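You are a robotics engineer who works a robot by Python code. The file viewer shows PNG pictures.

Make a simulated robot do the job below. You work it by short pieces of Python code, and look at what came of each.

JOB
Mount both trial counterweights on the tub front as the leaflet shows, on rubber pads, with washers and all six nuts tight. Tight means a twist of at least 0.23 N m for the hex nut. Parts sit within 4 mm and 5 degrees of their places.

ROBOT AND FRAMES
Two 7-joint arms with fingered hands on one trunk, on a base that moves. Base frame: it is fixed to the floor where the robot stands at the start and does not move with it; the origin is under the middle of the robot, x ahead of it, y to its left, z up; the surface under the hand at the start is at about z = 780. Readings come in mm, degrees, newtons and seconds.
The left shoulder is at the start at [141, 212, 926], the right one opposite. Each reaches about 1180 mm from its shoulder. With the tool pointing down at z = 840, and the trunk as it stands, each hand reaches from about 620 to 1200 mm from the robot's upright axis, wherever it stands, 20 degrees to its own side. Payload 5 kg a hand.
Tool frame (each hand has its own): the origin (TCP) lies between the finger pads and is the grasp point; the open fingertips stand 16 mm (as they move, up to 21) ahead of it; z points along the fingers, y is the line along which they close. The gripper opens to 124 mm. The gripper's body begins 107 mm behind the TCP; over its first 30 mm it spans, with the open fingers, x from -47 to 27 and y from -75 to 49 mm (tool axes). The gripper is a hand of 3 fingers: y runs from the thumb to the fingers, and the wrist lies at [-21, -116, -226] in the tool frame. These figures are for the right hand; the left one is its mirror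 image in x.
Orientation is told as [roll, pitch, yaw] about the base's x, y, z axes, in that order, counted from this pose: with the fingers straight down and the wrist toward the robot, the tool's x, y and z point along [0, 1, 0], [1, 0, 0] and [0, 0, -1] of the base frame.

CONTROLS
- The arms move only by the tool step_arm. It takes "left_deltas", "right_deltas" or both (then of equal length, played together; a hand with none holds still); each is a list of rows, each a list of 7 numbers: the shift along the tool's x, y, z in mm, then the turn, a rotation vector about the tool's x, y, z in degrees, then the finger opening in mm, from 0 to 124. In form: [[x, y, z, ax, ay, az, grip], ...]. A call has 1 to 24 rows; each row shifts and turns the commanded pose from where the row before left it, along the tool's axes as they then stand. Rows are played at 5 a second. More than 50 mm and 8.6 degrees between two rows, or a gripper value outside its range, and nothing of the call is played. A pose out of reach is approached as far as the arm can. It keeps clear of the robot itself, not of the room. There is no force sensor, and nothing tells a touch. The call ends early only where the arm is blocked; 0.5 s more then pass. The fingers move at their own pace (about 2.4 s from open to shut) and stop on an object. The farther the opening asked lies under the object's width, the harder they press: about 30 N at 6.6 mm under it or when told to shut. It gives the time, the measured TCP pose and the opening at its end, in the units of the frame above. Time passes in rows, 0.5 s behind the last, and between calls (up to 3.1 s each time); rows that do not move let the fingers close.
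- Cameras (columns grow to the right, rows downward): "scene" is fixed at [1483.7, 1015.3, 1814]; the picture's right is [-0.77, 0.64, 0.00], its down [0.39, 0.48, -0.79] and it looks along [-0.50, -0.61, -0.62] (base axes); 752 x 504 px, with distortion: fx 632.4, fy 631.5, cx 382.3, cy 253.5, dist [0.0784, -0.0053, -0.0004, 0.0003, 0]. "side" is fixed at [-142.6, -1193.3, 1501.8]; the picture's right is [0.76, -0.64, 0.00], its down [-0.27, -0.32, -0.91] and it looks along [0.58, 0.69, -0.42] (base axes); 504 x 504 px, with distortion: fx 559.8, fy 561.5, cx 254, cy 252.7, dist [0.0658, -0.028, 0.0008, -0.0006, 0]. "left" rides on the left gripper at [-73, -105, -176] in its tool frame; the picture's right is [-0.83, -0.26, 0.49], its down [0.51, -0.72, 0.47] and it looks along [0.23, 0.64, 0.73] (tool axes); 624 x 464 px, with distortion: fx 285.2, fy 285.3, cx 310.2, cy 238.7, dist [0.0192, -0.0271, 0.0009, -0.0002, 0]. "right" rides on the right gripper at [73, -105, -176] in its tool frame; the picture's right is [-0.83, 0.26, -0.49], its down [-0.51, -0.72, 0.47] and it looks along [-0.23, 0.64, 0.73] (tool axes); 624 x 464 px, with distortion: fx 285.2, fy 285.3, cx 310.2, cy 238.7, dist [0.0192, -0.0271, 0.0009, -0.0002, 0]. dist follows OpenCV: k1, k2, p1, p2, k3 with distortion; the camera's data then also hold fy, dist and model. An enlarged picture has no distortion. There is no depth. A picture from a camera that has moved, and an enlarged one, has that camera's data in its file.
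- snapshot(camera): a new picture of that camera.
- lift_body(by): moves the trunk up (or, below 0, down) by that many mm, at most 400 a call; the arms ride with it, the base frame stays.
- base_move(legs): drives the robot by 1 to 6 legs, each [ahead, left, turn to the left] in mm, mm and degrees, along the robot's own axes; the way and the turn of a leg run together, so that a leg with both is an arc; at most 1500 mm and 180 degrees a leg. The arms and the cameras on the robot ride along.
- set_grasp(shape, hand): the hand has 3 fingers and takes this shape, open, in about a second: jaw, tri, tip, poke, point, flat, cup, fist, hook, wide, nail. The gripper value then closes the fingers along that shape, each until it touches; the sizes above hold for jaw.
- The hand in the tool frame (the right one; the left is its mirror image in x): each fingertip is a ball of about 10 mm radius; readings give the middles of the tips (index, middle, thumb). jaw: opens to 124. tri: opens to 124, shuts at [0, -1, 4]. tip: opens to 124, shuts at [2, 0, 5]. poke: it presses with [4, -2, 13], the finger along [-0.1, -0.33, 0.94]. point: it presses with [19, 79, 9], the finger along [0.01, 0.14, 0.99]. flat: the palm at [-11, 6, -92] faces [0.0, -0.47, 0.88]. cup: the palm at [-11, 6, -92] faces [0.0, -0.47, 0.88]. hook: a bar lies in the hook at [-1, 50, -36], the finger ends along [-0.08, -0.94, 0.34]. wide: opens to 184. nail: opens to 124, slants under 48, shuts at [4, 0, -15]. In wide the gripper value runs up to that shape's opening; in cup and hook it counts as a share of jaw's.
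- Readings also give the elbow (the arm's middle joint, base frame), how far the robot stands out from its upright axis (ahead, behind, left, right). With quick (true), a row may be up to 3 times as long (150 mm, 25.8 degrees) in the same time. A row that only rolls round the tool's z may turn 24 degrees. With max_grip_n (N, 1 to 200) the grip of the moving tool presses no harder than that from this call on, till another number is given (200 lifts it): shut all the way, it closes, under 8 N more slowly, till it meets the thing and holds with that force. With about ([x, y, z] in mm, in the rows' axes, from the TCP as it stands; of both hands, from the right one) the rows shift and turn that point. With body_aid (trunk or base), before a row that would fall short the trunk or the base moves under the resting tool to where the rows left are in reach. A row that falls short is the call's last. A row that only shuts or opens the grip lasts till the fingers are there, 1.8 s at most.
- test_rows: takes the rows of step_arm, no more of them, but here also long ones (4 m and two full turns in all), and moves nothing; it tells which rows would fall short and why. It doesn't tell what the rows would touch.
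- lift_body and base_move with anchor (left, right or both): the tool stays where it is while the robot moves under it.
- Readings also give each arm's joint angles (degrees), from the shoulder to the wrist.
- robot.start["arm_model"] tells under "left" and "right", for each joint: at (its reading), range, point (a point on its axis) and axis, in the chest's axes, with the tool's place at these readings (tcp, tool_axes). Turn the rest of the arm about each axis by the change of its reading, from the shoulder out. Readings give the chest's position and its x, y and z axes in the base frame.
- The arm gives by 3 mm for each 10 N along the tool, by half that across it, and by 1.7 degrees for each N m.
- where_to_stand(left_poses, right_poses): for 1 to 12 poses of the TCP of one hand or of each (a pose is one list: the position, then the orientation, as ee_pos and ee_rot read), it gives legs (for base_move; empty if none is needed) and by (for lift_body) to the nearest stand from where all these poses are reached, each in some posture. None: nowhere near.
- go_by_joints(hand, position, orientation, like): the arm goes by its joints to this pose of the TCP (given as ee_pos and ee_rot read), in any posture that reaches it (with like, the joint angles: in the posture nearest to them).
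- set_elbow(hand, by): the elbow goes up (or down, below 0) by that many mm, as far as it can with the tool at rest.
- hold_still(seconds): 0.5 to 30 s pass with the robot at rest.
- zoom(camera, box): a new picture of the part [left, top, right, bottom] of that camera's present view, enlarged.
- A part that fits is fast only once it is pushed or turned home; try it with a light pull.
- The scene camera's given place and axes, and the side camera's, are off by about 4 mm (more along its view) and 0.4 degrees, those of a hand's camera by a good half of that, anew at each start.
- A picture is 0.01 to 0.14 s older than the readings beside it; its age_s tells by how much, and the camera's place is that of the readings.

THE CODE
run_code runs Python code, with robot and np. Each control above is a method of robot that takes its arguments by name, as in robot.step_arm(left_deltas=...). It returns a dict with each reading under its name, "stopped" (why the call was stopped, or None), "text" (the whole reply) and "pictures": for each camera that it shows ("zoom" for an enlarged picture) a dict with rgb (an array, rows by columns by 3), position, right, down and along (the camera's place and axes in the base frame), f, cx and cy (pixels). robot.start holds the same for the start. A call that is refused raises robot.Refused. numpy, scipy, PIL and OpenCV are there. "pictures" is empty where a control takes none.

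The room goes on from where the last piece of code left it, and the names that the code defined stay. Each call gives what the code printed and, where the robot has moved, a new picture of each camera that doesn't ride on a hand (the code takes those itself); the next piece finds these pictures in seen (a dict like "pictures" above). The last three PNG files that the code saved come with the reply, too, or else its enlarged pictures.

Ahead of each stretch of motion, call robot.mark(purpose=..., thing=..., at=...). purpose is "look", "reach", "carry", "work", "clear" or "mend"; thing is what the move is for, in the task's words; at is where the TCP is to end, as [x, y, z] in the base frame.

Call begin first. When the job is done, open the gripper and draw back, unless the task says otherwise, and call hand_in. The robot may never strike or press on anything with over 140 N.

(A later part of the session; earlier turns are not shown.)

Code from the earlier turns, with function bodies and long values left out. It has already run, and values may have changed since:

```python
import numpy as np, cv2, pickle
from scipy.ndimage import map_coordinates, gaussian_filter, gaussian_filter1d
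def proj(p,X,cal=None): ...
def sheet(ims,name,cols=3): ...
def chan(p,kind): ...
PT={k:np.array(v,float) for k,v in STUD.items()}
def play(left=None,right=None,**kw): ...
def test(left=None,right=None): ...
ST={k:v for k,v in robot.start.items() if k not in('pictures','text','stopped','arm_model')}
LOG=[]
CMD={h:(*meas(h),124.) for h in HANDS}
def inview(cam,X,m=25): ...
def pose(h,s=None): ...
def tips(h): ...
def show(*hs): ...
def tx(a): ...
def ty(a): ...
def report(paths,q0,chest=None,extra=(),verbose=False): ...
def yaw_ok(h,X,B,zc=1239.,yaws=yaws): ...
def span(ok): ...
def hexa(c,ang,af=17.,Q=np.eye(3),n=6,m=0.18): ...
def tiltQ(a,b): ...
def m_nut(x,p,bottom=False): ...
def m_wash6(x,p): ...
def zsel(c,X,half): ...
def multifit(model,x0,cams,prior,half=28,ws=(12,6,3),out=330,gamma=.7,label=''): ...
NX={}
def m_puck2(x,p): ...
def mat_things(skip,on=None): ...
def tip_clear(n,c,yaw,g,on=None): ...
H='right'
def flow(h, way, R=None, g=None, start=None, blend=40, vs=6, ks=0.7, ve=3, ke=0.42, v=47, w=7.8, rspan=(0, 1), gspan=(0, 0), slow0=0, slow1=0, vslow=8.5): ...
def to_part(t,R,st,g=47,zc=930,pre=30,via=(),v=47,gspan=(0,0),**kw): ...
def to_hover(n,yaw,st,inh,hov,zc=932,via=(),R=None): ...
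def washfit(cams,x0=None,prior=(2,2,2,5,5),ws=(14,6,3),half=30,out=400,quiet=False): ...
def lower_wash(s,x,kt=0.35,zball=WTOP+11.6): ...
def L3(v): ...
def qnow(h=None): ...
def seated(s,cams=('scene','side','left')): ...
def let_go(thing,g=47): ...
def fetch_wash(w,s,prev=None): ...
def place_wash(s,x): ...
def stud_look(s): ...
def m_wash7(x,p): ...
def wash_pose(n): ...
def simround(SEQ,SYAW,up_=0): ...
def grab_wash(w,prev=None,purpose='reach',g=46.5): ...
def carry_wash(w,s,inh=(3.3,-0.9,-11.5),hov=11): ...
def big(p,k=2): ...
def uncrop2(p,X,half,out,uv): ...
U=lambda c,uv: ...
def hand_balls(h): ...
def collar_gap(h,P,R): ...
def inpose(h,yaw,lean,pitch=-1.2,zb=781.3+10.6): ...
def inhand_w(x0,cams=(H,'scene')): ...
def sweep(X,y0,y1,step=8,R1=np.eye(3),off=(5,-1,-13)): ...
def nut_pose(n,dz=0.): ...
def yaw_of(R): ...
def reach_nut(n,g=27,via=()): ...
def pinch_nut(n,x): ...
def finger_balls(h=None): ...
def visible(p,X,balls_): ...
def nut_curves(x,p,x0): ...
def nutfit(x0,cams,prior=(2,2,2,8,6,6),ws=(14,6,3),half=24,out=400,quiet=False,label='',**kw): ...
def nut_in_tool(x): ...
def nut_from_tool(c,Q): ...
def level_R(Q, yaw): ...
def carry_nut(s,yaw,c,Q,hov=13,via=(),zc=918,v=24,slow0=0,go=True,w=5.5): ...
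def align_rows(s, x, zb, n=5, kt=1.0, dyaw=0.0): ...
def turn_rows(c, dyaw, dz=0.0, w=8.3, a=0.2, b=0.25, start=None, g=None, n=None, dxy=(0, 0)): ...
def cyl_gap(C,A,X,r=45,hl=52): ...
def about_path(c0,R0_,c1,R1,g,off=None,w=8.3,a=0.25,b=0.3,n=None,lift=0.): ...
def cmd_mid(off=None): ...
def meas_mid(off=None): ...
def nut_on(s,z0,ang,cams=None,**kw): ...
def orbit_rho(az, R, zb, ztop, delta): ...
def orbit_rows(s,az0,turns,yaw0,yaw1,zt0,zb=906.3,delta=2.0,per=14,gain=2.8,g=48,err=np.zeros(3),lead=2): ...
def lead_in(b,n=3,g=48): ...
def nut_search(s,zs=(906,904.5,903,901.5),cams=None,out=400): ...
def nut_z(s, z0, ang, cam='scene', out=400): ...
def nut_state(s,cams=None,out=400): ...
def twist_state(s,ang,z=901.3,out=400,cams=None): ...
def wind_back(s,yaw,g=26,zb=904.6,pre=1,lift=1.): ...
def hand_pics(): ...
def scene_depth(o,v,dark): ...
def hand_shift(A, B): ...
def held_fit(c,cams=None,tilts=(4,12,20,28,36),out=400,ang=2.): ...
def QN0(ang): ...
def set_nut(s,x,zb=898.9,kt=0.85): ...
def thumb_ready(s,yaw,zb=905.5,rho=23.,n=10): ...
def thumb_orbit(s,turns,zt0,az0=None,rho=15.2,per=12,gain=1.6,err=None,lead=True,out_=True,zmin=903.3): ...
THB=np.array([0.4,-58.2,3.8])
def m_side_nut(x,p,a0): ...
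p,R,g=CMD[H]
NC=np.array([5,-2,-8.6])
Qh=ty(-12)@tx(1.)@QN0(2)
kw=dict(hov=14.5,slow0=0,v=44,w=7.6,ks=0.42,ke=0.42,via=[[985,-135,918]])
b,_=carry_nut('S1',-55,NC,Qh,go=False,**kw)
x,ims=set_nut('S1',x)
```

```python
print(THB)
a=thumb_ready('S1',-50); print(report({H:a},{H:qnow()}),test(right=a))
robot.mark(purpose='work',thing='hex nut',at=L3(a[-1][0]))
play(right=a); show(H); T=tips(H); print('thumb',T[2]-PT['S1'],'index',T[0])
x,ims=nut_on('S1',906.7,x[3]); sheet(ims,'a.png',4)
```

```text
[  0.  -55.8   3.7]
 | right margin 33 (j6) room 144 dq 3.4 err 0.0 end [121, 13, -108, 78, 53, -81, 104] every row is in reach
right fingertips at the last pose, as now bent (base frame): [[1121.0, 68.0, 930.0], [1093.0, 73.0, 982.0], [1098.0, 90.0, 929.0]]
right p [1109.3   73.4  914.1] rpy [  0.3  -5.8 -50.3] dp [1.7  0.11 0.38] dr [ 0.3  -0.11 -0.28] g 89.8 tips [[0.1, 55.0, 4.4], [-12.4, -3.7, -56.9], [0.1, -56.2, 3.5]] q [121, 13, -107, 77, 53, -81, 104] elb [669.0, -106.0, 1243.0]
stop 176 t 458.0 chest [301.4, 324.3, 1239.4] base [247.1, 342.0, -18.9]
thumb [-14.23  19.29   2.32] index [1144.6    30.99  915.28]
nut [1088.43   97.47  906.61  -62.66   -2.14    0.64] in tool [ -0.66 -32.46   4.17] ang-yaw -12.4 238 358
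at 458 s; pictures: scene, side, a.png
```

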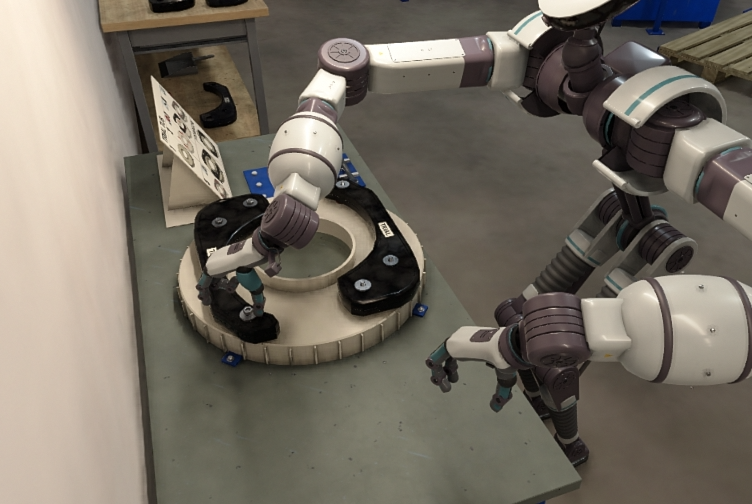

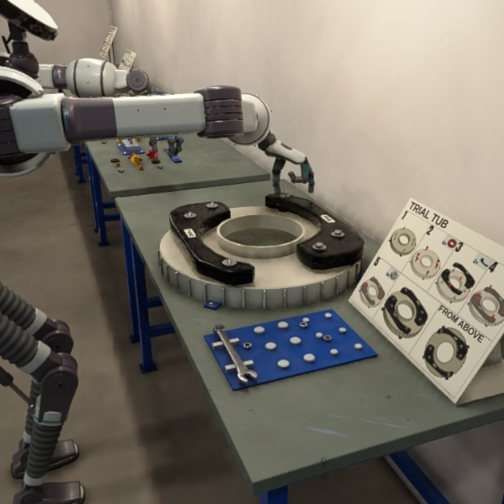

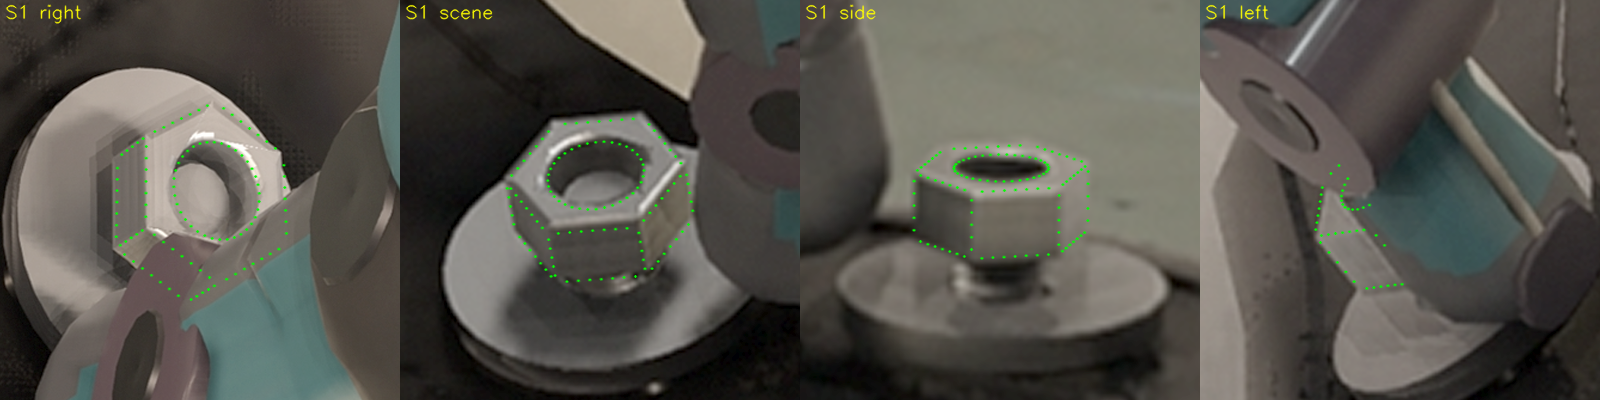

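```python
open('lib13.py','w').write('''
def z_search(s,cams=('scene','side','left'),zlo=900.0,zhi=907.6):
    cams=[c for c in cams if inview(c,PT[s],0)]; ps=[zsel(c,PT[s],32) for c in cams]; B=finger_balls(); G=[]; sc=[]
    for p in ps:
        gy,gx=np.gradient(gaussian_filter(chan(p,'gray'),0.8)); G.append((gx,gy))
    for z in np.arange(zlo,zhi,0.3):
        for a in np.arange(0,60,2.5):
            x=np.array([*PT[s][:2],z,a,0,0]); t=0
            for p,(gx,gy) in zip(ps,G):
                cs=nut_curves(x,p,x); P=np.concatenate([c[0] for c in cs]); U=[proj(p,c[0]) for c in cs]; uv=np.concatenate(U); T=np.concatenate([np.gradient(u,axis=0) for u in U]); T/=np.linalg.norm(T,axis=1,keepdims=True)+1e-9
                v=abs(map_coordinates(gx,[uv[:,1],uv[:,0]],order=1)*T[:,1]-map_coordinates(gy,[uv[:,1],uv[:,0]],order=1)*T[:,0]); t+=(np.minimum(v,4)*visible(p,P,B)).sum()
            sc.append((t,z,a))
    t,z,a=max(sc); x,inh,ims=nutfit([*PT[s][:2],z,a,0,0],cams,prior=(0.25,0.25,1,10,.5,.5),ws=(6,4,3),half=22,label=s,quiet=True); return x,ims
ORB={}
def orbit_chunk(s,n,rho,zb,per=16,lead=False,out_=0,kerr=0.5):
    p,R,g=CMD[H]; st=360./per; L=[]
    if lead:
        ORB['err']=(pose(H)[0]-p)*kerr; X=p+R@THB+ORB['err']; az=np.degrees(np.arctan2(*(X-PT[s])[1::-1])); L=[(az-0.3*st,rho+4.5),(az-st,rho+1.2)]; ORB['az']=az-st; ORB['z']=X[2]
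    L+=[(ORB['az']-st*i,rho) for i in range(1,n+1)]; ORB['az']-=st*n
    if out_: L+=[(ORB['az']-st*0.7,rho+3.5),(ORB['az']-st,rho+8.5)]
    z=ORB['z']+(zb-ORB['z'])*np.minimum(1,np.arange(1,len(L)+1)/4); ORB['z']=zb
    return [(np.r_[PT[s][:2]+r*np.array([np.cos(np.radians(a)),np.sin(np.radians(a))]),zz]-R@THB-ORB['err'],R,g) for (a,r),zz in zip(L,z)]
''')
exec(open('lib13.py').read())
THB=np.array([0.1,-56.2,3.5])
b=orbit_chunk('S1',22,14.8,904.2,lead=True); play(right=b); show(H)
T=tips(H)[2]-PT['S1']; print('thumb rho',np.hypot(*T[:2]),'z',T[2]+902.5)
x,ims=z_search('S1'); print(x); sheet(ims,'a.png',4)
```

```text
right p [1137.9   44.5  914.4] rpy [  0.   -6.  -50.4] dp [ 2.07 -2.64  1.08] dr [ 0.  -0.  -0.4] g 86.7 tips [[0.1, 55.0, 4.4], [-12.4, -3.7, -56.9], [-2.0, -52.6, 4.7]] q [120, 12, -107, 71, 54, -78, 100] elb [677.0, -100.0, 1236.0]
stop 177 t 463.2 chest [301.1, 323.2, 1238.9] base [247.1, 341.9, -19.0]
thumb rho 20.523631396413776 z 904.2296471846312
[1087.73   96.57  905.33   27.41   -1.17   -0.12]
at 463 s; pictures: scene, side, a.png
```

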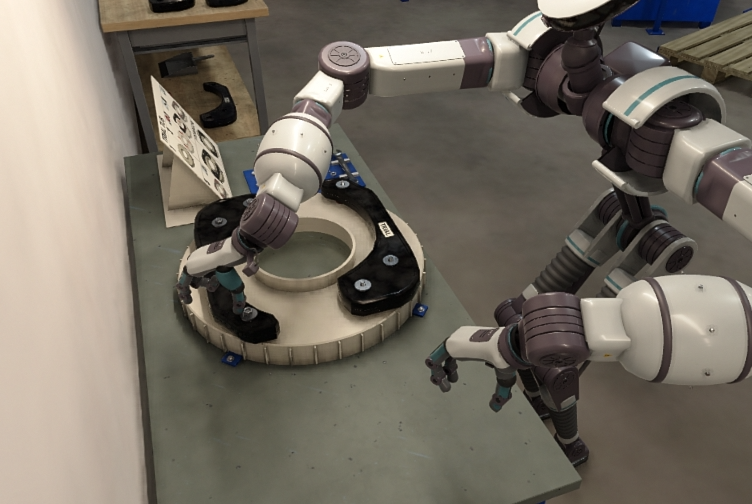

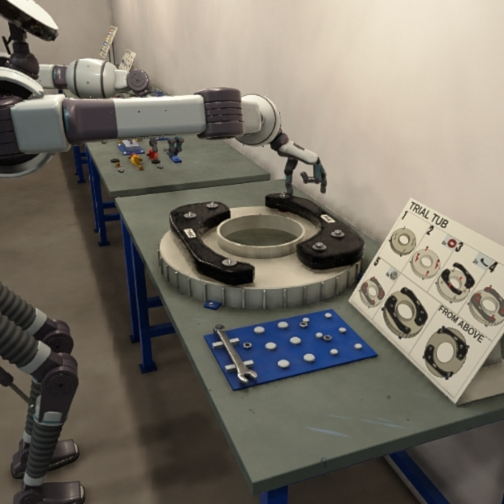

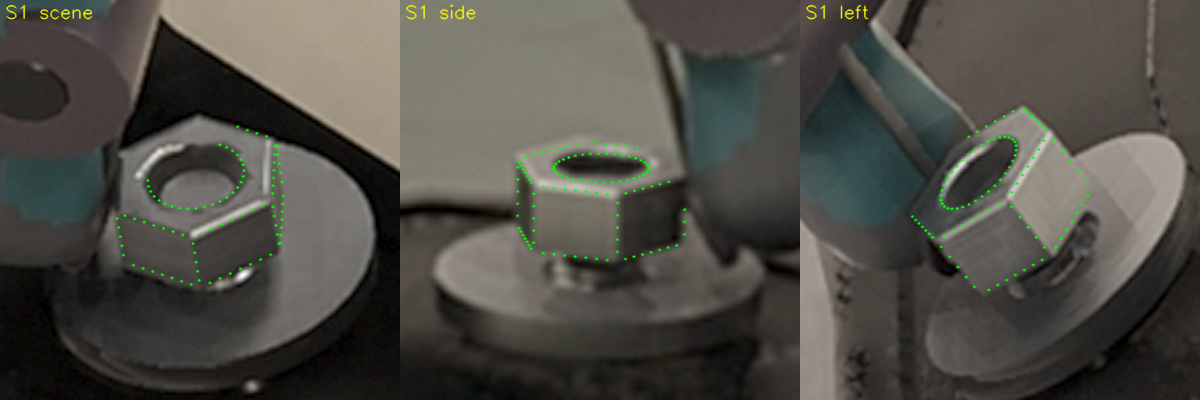

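```python
allims=[]
for i in range(2):
    b=orbit_chunk('S1',24,13.4,903.9); play(right=b); show(H)
    T=tips(H)[2]-PT['S1']; print('thumb rho',np.hypot(*T[:2]),'z',T[2]+902.5)
    x,ims=z_search('S1'); print(x); allims+=ims
    if x[2]<901.6: break
sheet(allims,'a.png',3)
```

```text
right p [1111.7   61.5  913.6] rpy [ -0.2  -5.8 -49.7] dp [0.62 0.83 0.49] dr [0.03 0.29 0.3 ] g 91.1 tips [[0.1, 55.0, 4.4], [-12.4, -3.7, -56.9], [0.6, -59.5, 3.2]] q [120, 14, -108, 77, 53, -80, 102] elb [669.0, -113.0, 1244.0]
stop 178 t 468.5 chest [298.4, 324.8, 1239.9] base [247.1, 342.0, -18.9]
thumb rho 17.142341254433195 z 904.3230038048803
[1087.72   96.65  903.72   33.84   -0.57   -1.55]
right p [1136.3   45.2  914.6] rpy [ -0.1  -5.9 -50.3] dp [ 1.68 -2.56  1.52] dr [ 0.02  0.13 -0.35] g 88.7 tips [[0.1, 55.0, 4.4], [-12.4, -3.7, -56.9], [-2.9, -51.5, 4.3]] q [121, 12, -108, 72, 54, -78, 100] elb [674.0, -101.0, 1238.0]
stop 179 t 473.8 chest [301.1, 323.8, 1237.2] base [247.1, 341.9, -19.0]
thumb rho 19.773670072816895 z 904.9733987253824
[1088.08   97.16  902.28   50.27    2.17   -2.18]
at 474 s; pictures: scene, side, a.png
```

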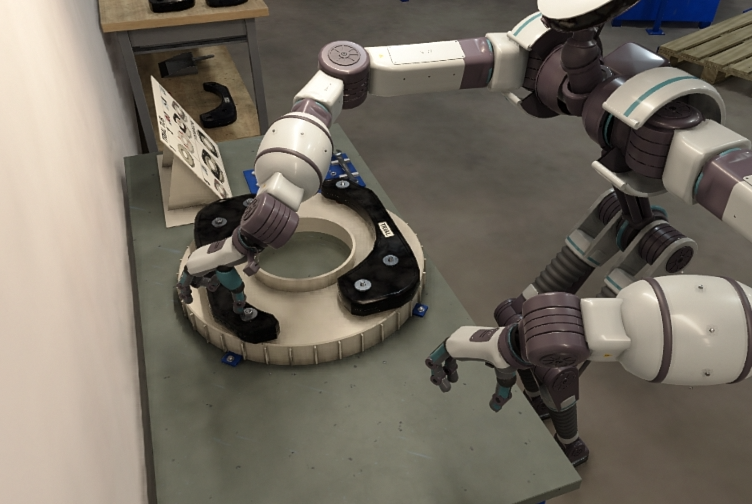

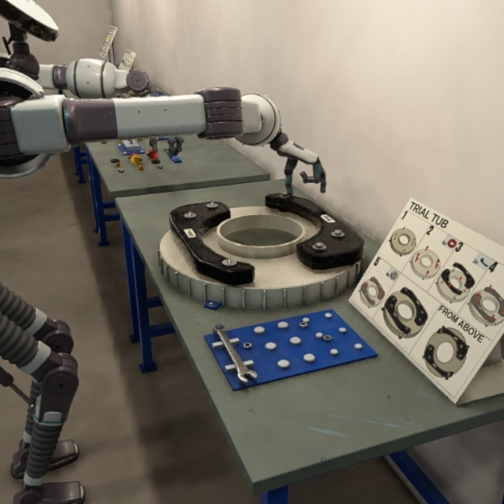

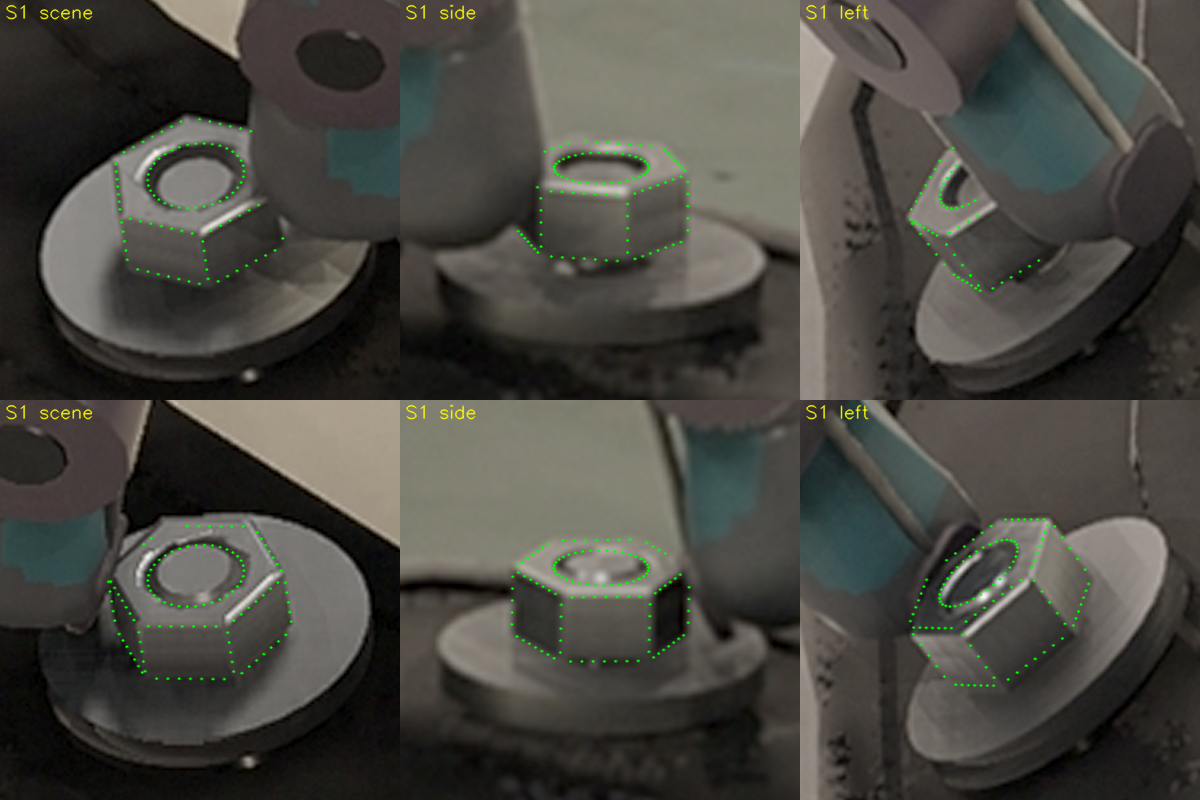

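```python
b=orbit_chunk('S1',24,12.8,903.6); play(right=b); show(H)
T=tips(H)[2]-PT['S1']; print('thumb rho',np.hypot(*T[:2]),'z',T[2]+902.5)
x,ims=z_search('S1'); print(x); sheet(ims,'a.png',3)
```

```text
right p [1111.9   61.1  914.4] rpy [ -0.2  -5.8 -49.8] dp [0.26 0.74 1.67] dr [0.05 0.26 0.17] g 92.5 tips [[0.1, 55.0, 4.4], [-12.4, -3.7, -56.9], [0.8, -59.3, 2.6]] q [121, 14, -108, 77, 53, -80, 103] elb [672.0, -109.0, 1240.0]
stop 180 t 479.1 chest [299.9, 325.4, 1241.0] base [247.1, 342.0, -18.9]
thumb rho 16.572972804790624 z 905.8044794634939
[1088.04   96.94  901.14   57.96   -0.1    -1.84]
at 479 s; pictures: scene, side, a.png
```

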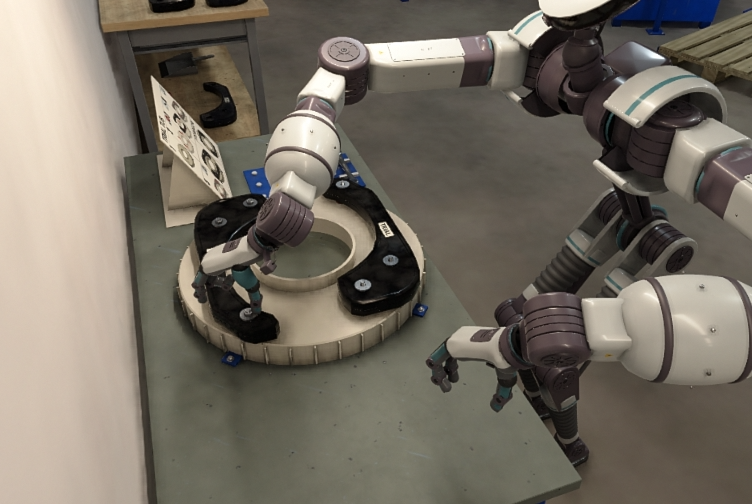

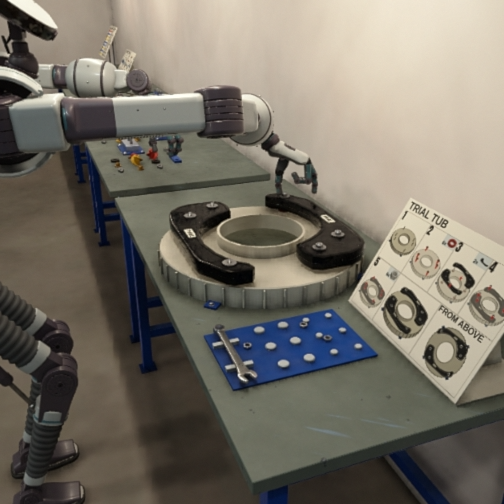

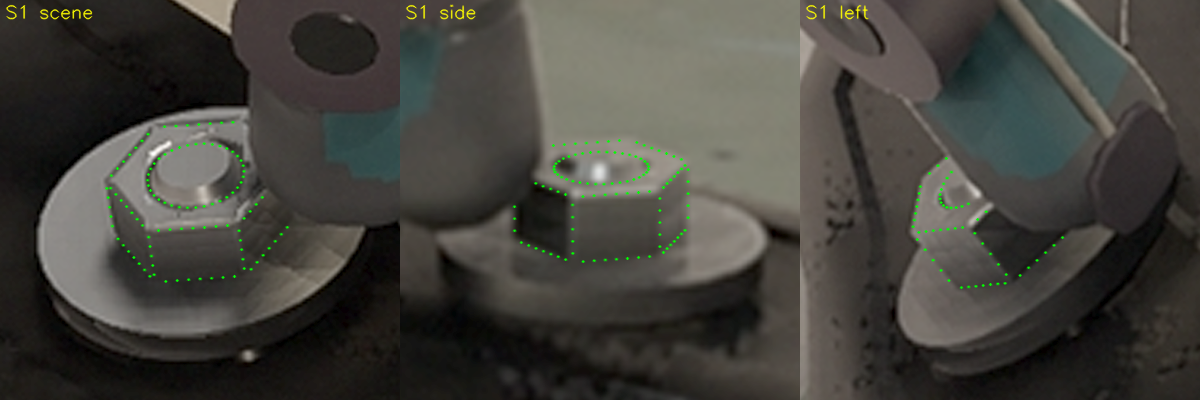

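```python
b=orbit_chunk('S1',12,12.8,903.2,out_=1); play(right=b); show(H)
x,ims=z_search('S1'); print(x); sheet(ims,'a.png',3)
NS={'S1':x.copy()}
x4,_,im=nutfit(NX['n4'],['side','scene'],prior=(2,2,.05,8,.2,.2)); x3,_,im2=nutfit(NX['n3'],['side','scene'],prior=(2,2,.05,8,.2,.2)); sheet(im+im2,'b.png',4)
```

```text
right p [1106.7   40.3  913.6] rpy [ -0.1  -5.9 -50.1] dp [ 0.43 -0.54  1.23] dr [ 0.02  0.12 -0.09] g 90.1 tips [[0.1, 55.0, 4.4], [-12.4, -3.7, -56.9], [0.7, -58.0, 3.3]] q [121, 16, -108, 78, 53, -80, 103] elb [662.0, -123.0, 1244.0]
stop 181 t 482.4 chest [298.8, 324.2, 1238.9] base [247.1, 342.0, -18.9]
[1088.04   96.93  900.98   56.8    -0.54   -0.95]
nut [ 684.11 -478.44  794.75   -9.88    1.88   -1.98] in tool [-656.84  113.77  132.14] ang-yaw -19.8 141 197
nut [ 682.63 -403.15  794.59   20.92    0.04   -0.27] in tool [-609.67   55.37  126.2 ] ang-yaw 11.0 139 192
at 482 s; pictures: scene, side, a.png, b.png
```

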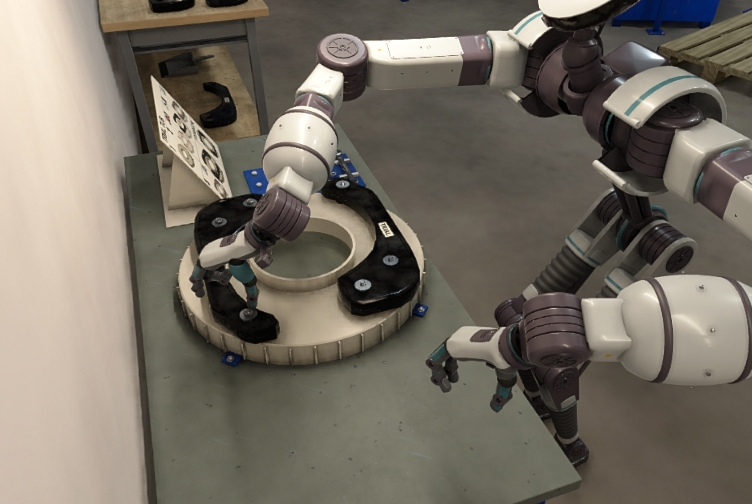

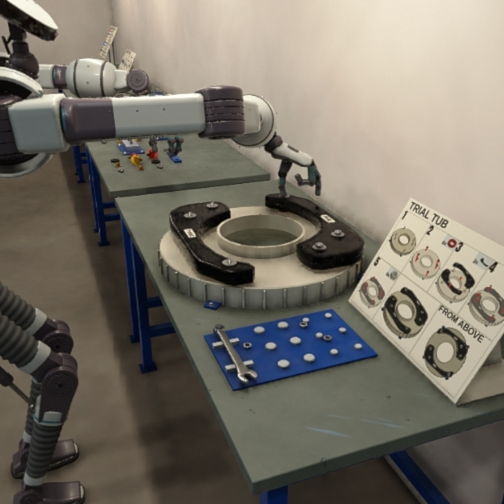

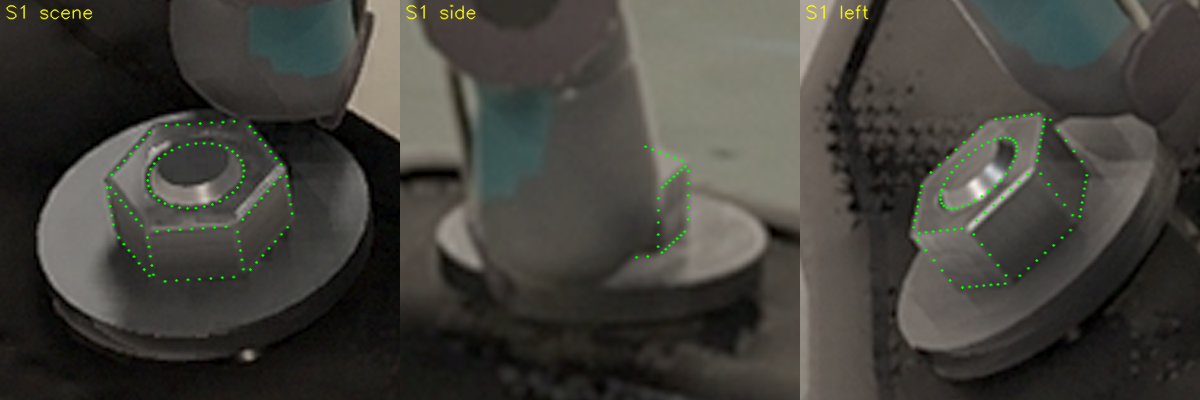

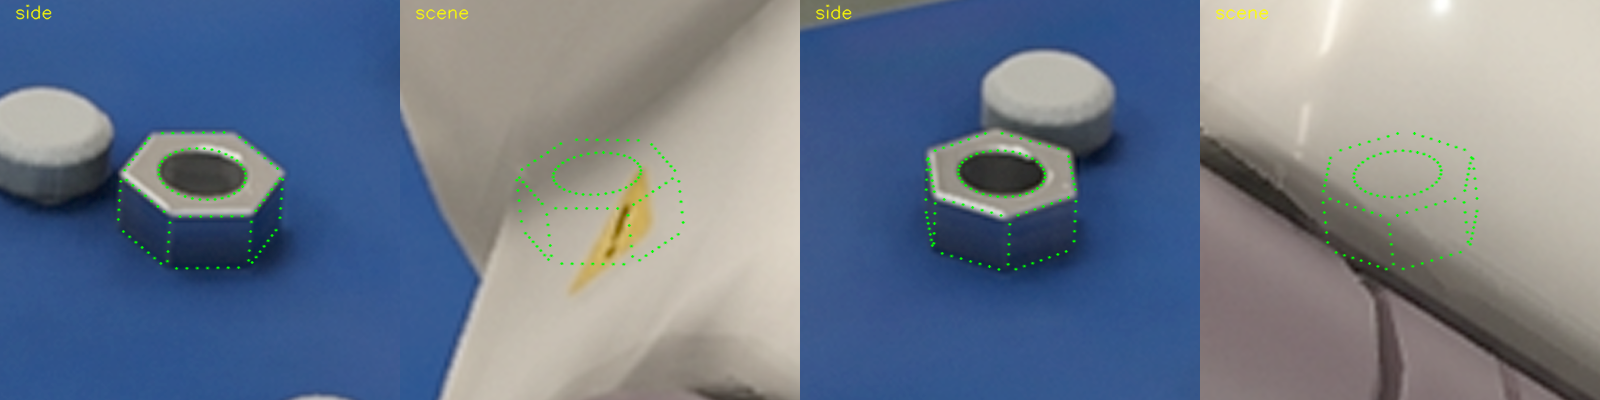

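```python
NX['n4'][:2]=[683.9,-479.4]
def reach_nut(n,g=27,via=(),gspan=(0,0),v=47,zc=930):
    t,R=nut_pose(n,2.5); a=to_part(t,R,CMD[H],g=g,via=via,gspan=gspan,v=v,zc=zc); print('go',len(a),report({H:a},{H:qnow()})); tt=test(right=a)
    if 'every row' not in tt: print(tt); return None,[]
    robot.mark(purpose='reach',thing='hex nut',at=L3(t-[0,0,2])); r=play(right=a); show(H)
    x,inh,ims=nutfit(NX[n],[H],prior=(2,2,.05,5,.2,.2)); return x,ims
t,R=nut_pose('n4',2.5); a=to_part(t,R,CMD[H],g=27,via=[[850,-250,935]],gspan=(0.04,0.3),zc=938); print(len(a),report({H:a},{H:qnow()}))
print(np.round([q[0][2] for q in a]))
```

```text
23  | right margin 20 (j3) room 163 dq 12.9 err 0.0 end [125, 82, -126, 89, 92, -19, 0]
[920. 934. 938. 937. 937. 937. 936. 936. 936. 935. 934. 932. 931. 929. 927. 921. 897. 856. 828. 810. 798. 790. 785.]
at 482 s; pictures: none, as the robot has not moved
```

```python
x,ims=reach_nut('n4',via=[[850,-250,935]],gspan=(0.04,0.3),zc=938)
if x is not None:
    x,inh,im=pinch_nut('n4',x); sheet(ims+im,'a.png',4)
```

```text
go 23  | right margin 20 (j3) room 163 dq 12.9 err 0.0 end [125, 82, -126, 89, 92, -19, 0]
right p [ 684.4 -484.4  785.4] rpy [ -0.   -3.8 -12.7] dp [-0.55 -0.24  0.28] dr [ 0.03  0.17 -0.16] g 27.3 tips [[4.9, 23.0, -15.7], [-12.4, -3.7, -56.9], [2.4, -25.4, -15.7]] q [116, 83, -117, 89, 90, -20, 0] elb [185.0, -354.0, 1216.0]
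stop 182 t 487.5 chest [298.6, 324.4, 1241.6] base [247.1, 342.0, -18.9]
nut [ 682.94 -478.88  795.56   -9.67   -1.02   -0.05] in tool [  5.04  -1.96 -10.33] ang-yaw 3.0 86 94
correct [-0.47  0.76 -2.78]
right p [ 684.1 -482.9  784.2] rpy [ -0.   -3.9 -12.7] dp [-0.39  0.5   1.86] dr [ 0.01  0.14 -0.25] g 9.6 tips [[6.2, 13.4, -13.7], [-13.1, -5.5, -64.3], [2.2, -19.3, -17.1]] q [116, 83, -117, 89, 90, -20, 1] elb [185.0, -354.0, 1216.0]
stop 183 t 489.6 chest [298.5, 324.7, 1241.6] base [247.1, 342.0, -18.9]
nut [ 682.79 -478.61  795.06   -8.25   -0.07    0.22] in tool [  3.87  -1.48 -11.  ] ang-yaw 4.5 156 212
at 490 s; pictures: scene, side, a.png
```

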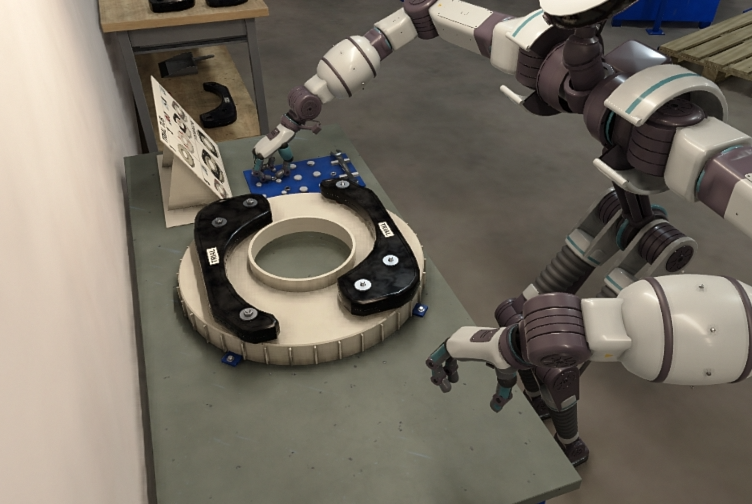

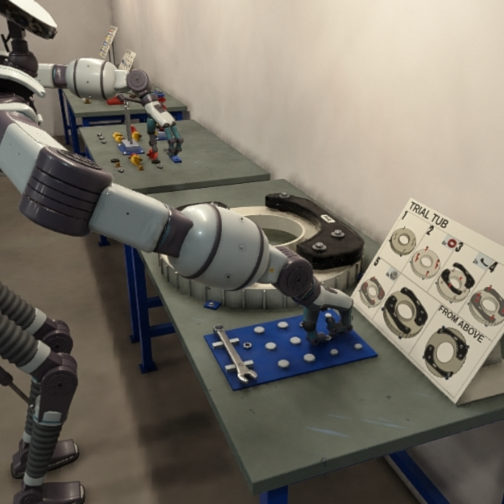

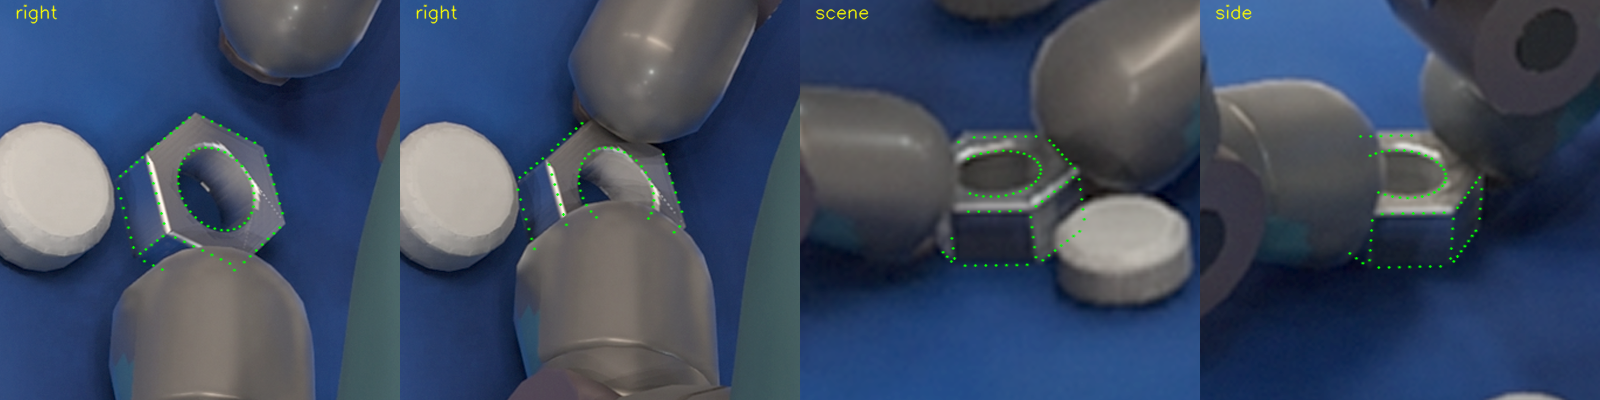

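```python
NC=np.array([5.3,-1.8,-8.4]); Qh=ty(-16)@tx(1.)@QN0(2)
for yaw in (-40,-50,-60):
    kw=dict(hov=14.5,slow0=16,v=46,w=7.6,ks=0.45,ke=0.42,via=[[690,-10,918]])
    b,_=carry_nut('S5',yaw,NC,Qh,go=False,**kw)
print(np.round([np.linalg.norm(b[i+1][0]-b[i][0]) for i in range(len(b)-1)]), min(np.hypot(*(q[0][:2]-[860.5,-46])) for q in b))
```

```text
carry 26  | right margin 3 (j4) room -9 dq 31.5 err 22.8 end [58, 15, -44, 127, 3, -110, 73]
carry 26  | right margin 0 (j6) room 5 dq 38.6 err 26.8 end [46, -3, -33, 126, -22, -111, 56]
right hand would fall short: row 8, 9 (row 8: joint 4 at its end (1 is at the shoulder); short by 18.0 mm and 1.0 degrees; another posture of the arm reaches the last pose; with body_aid the robot looks for a place from which the rows are in reach)
right fingertips at the last pose, as now bent (base frame): [[858.0, 164.0, 924.0], [821.0, 158.0, 966.0], [834.0, 186.0, 925.0]]
carry 26  | right margin -3 (j6) room 42 dq 41.2 err 23.3 end [88, 25, -76, 124, 26, -117, 124]
right hand would fall short: row 8, 9 (row 8: joint 4 at its end (1 is at the shoulder); short by 28.0 mm and 2.0 degrees; another posture of the arm reaches the last pose; with body_aid the robot looks for a place from which the rows are in reach)
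right fingertips at the last pose, as now bent (base frame): [[856.0, 163.0, 924.0], [818.0, 163.0, 966.0], [836.0, 189.0, 925.0]]
Traceback (most recent call last):
  File "code201", line 5, in <module>
    print(np.round([np.linalg.norm(b[i+1][0]-b[i][0]) for i in range(len(b)-1)]), min(np.hypot(*(q[0][:2]-[860.5,-46])) for q in b))
                                                                     ~~~^^^
TypeError: object of type 'NoneType' has no len()
at 490 s; pictures: scene, side
```

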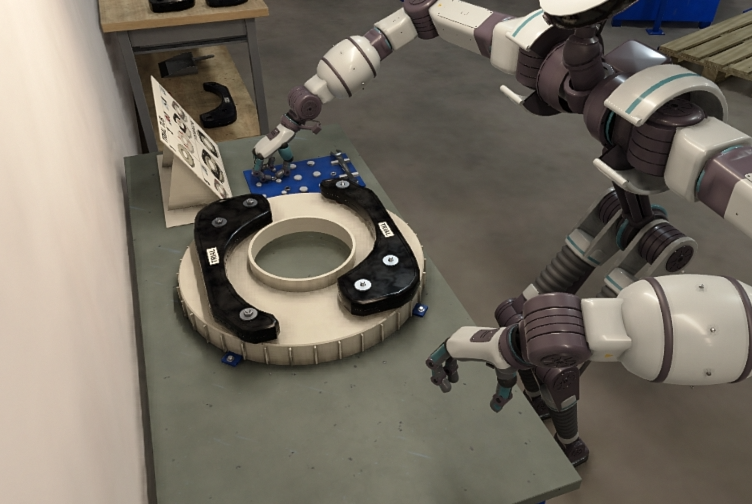

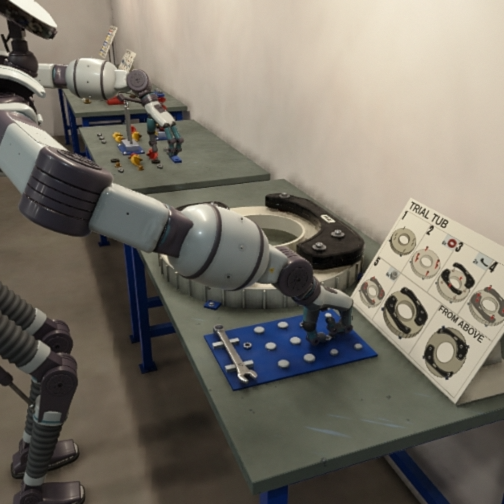

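```python
for via in ([],[[800,-120,918]],[[860,-100,918]],[[990,-60,918]]):
  for yaw in (-35,-50):
    kw=dict(hov=14.5,slow0=16,v=46,w=7.6,ks=0.45,ke=0.42,via=via)
    print(via,yaw,end=' ')
    b,_=carry_nut('S5',yaw,NC,Qh,go=False,**kw)
```

```text
[] -35 carry 26  | right margin 12 (j4) room 153 dq 10.8 err 0.0 end [114, 34, -103, 127, 38, -84, 123]
[] -50 carry 26  | right margin 11 (j4) room 153 dq 12.6 err 0.0 end [113, 29, -102, 126, 41, -96, 136]
[[800, -120, 918]] -35 carry 26  | right margin 13 (j4) room 153 dq 10.8 err 0.0 end [114, 34, -103, 127, 37, -84, 122]
[[800, -120, 918]] -50 carry 26  | right margin 13 (j4) room 153 dq 12.6 err 0.0 end [113, 29, -102, 126, 40, -96, 136]
[[860, -100, 918]] -35 carry 26  | right margin 16 (j4) room 153 dq 10.8 err 0.0 end [114, 34, -102, 127, 37, -84, 122]
[[860, -100, 918]] -50 carry 26  | right margin 16 (j4) room 153 dq 12.5 err 0.0 end [113, 29, -102, 126, 40, -96, 136]
[[990, -60, 918]] -35 carry 28  | right margin 16 (j4) room 153 dq 9.9 err 0.0 end [114, 34, -102, 127, 37, -84, 122]
[[990, -60, 918]] -50 carry 28  | right margin 17 (j4) room 153 dq 11.4 err 0.0 end [113, 29, -102, 126, 41, -96, 136]
at 490 s; pictures: scene, side
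```

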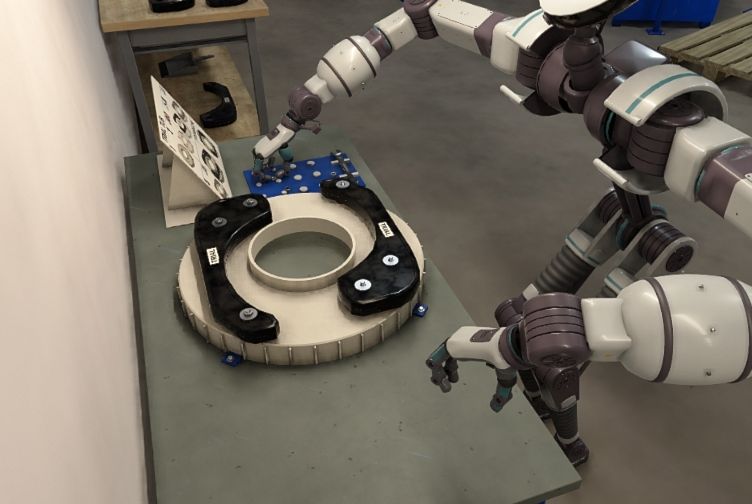

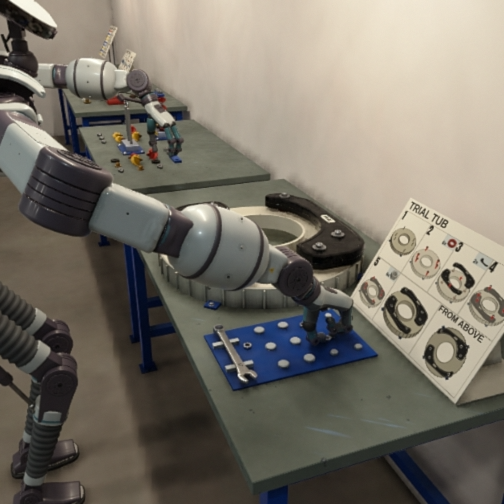

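```python
kw=dict(hov=14.5,slow0=16,v=44,w=7.6,ks=0.45,ke=0.42,via=[])
x,ims=carry_nut('S5',-36,NC,Qh,**kw); sheet(ims,'a.png',4)
```

```text
carry 26  | right margin 12 (j4) room 153 dq 10.7 err 0.0 end [114, 33, -103, 127, 38, -85, 124]
right p [849.4 172.4 908.1] rpy [ 15.9  -1.1 -36. ] dp [ 1.67 -0.14  0.54] dr [-0.12 -0.01  0.1 ] g 9.1 tips [[6.2, 13.4, -13.7], [-13.1, -3.6, -69.6], [2.7, -17.9, -16.3]] q [118, 33, -105, 128, 39, -83, 125] elb [573.0, -236.0, 1218.0]
stop 185 t 495.7 chest [300.9, 324.8, 1236.0] base [247.1, 342.0, -18.9]
nut [848.47 175.11 917.8  -32.37  -0.33  -2.91] in tool [ 4.29 -2.15 -8.93] roll in hand 14.5 pitch -1.5 score 237 0.71
to stud (lower face) [-1.13  0.86 -7.26]
at 496 s; pictures: scene, side, a.png
```

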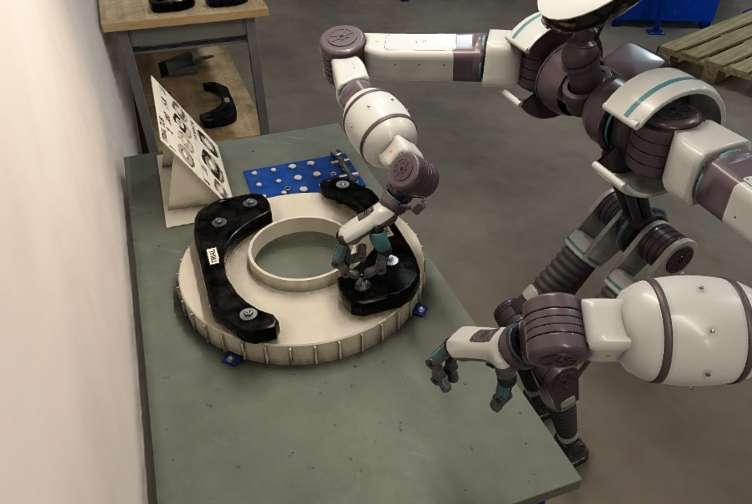

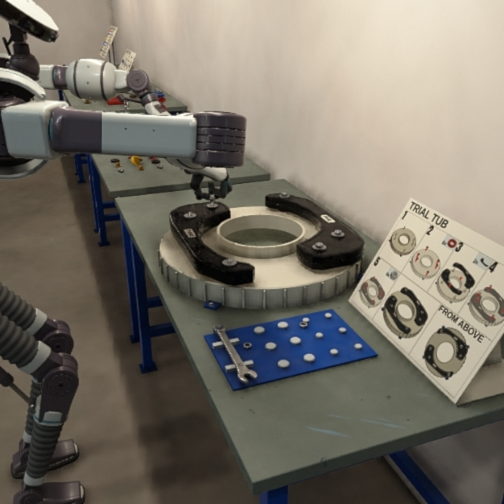

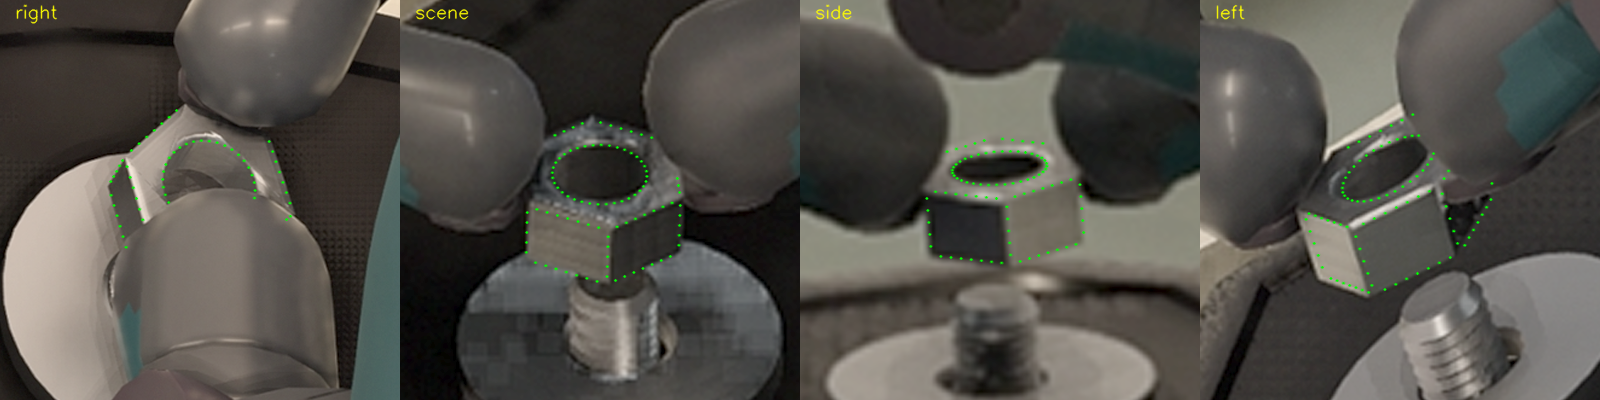

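```python
x,ims=set_nut('S5',x); sheet(ims,'a.png',4)
```

```text
right p [848.6 173.6 897.1] rpy [ 14.8   0.9 -36.1] dp [2.17 0.2  0.43] dr [-0.09 -0.25  0.07] g 9.1 tips [[6.2, 13.4, -13.7], [-13.1, -3.6, -69.6], [2.7, -17.9, -16.3]] q [117, 32, -106, 126, 41, -82, 125] elb [579.0, -235.0, 1214.0]
stop 186 t 497.7 chest [301.1, 324.2, 1238.1] base [247.1, 342.0, -18.9]
nut [848.15 176.23 907.   -34.65   0.18  -2.15] in tool [ 4.31 -2.1  -9.07] ang-yaw 1.7 209 320
to stud [-0.4  -0.3  -4.46]
at 498 s; pictures: scene, side, a.png
```

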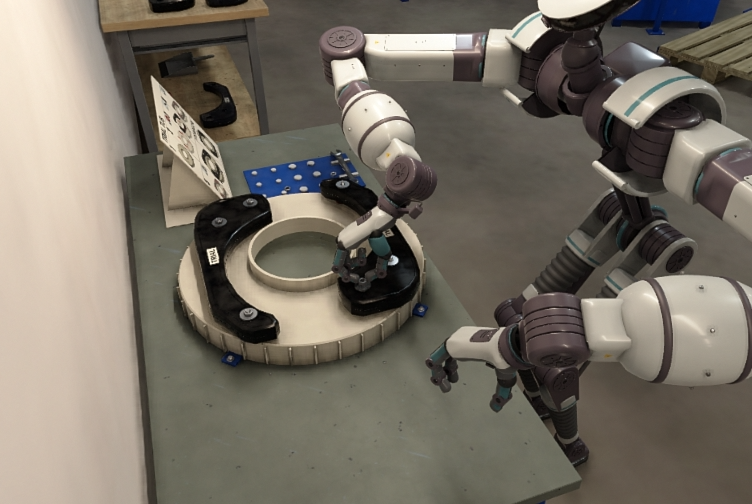

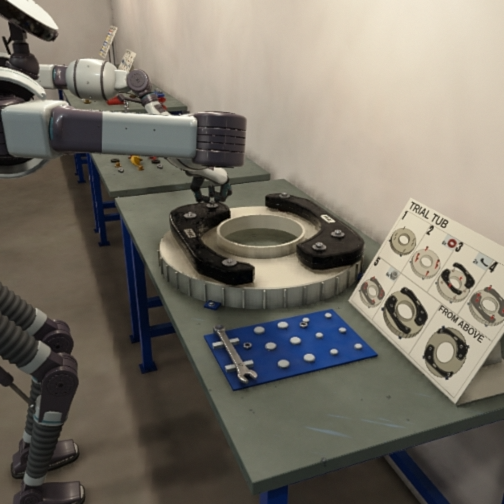

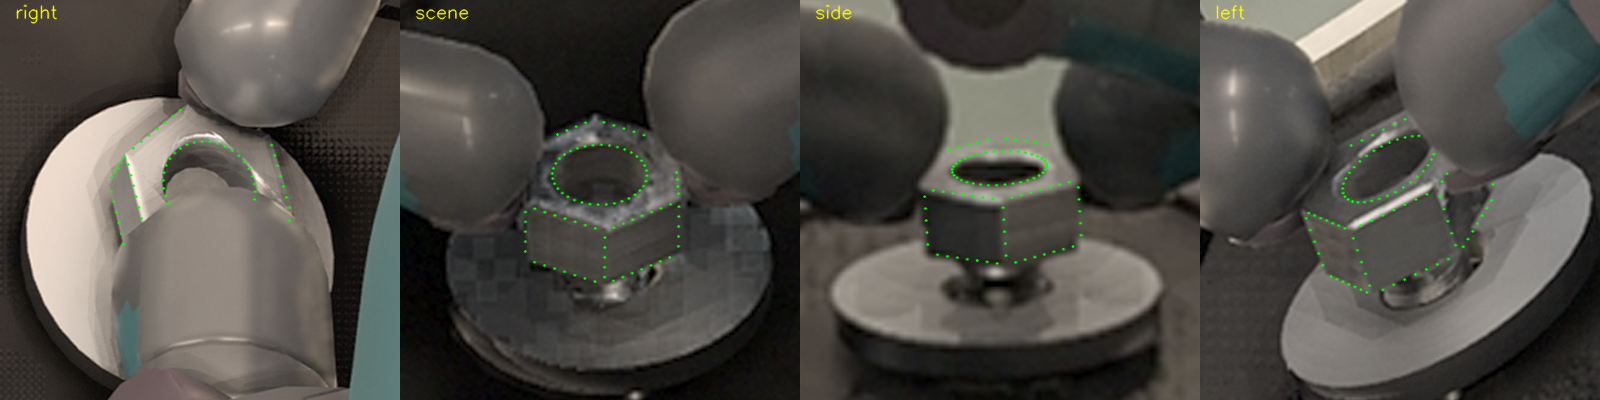

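```python
def start_spin(s,yaw,x):
    global THB
    THB=np.array([0.,-56.,3.6])
    a=thumb_ready(s,yaw); print(report({H:a},{H:qnow()})); tt=test(right=a)
    if 'every row' not in tt: print(tt); return None,[]
    robot.mark(purpose='work',thing='hex nut',at=L3(a[-1][0]))
    play(right=a); show(H); T=tips(H); print('thumb',T[2]-PT[s],'index',T[0])
    x,ims=nut_on(s,906.7,x[3])
    if abs(x[2]-906.8)>0.8: print('NOT LEVEL'); return x,ims
    THB=np.array(ST[H+'_fingertips'][2],float)
    b=orbit_chunk(s,22,14.6,904.2,lead=True); tt=test(right=b); print(report({H:b},{H:qnow()}))
    if 'every row' not in tt: print(tt); return None,[]
    play(right=b); show(H); T=tips(H)[2]-PT[s]; print('thumb rho',np.hypot(*T[:2]),'z',T[2]+902.5)
    x,im=z_search(s); print(x); return x,ims+im
x,ims=start_spin('S5',-34,x); sheet(ims,'a.png',4)
```

```text
| right margin 17 (j4) room 148 dq 2.3 err 0.0 end [123, 25, -109, 121, 46, -92, 117]
right p [874.6 157.8 915.7] rpy [  0.2  -5.9 -33.9] dp [1.6  0.04 1.1 ] dr [ 0.25 -0.03  0.13] g 89.2 tips [[-0.6, 55.1, 4.9], [-12.5, -3.5, -56.7], [0.1, -56.0, 3.2]] q [123, 25, -108, 121, 46, -92, 116] elb [619.0, -185.0, 1253.0]
stop 187 t 502.4 chest [301.3, 325.2, 1238.0] base [247.1, 342.0, -18.9]
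thumb [-19.02  12.81   4.26] index [920.21 126.43 916.51]
nut [848.02 176.25 906.91 -34.93  -1.24  -0.14] in tool [  0.49 -33.13   5.46] ang-yaw -1.1 319 419
 | right margin 23 (j4) room 161 dq 0.9 err 0.0 end [123, 25, -108, 116, 45, -88, 113]
right p [909.3 141.7 914.4] rpy [ -0.1  -6.  -34.2] dp [ 2.17 -0.53  1.7 ] dr [-0.09  0.01 -0.2 ] g 87.6 tips [[-0.6, 55.1, 4.9], [-12.5, -3.5, -56.7], [-1.4, -52.6, 4.4]] q [123, 25, -108, 116, 46, -88, 113] elb [616.0, -189.0, 1256.0]
stop 188 t 507.7 chest [300.7, 325.0, 1239.2] base [247.1, 341.9, -18.9]
thumb rho 18.958788760178912 z 904.4318853140496
[847.84 176.09 905.65  58.41  -0.09   0.2 ]
at 508 s; pictures: scene, side, a.png
```

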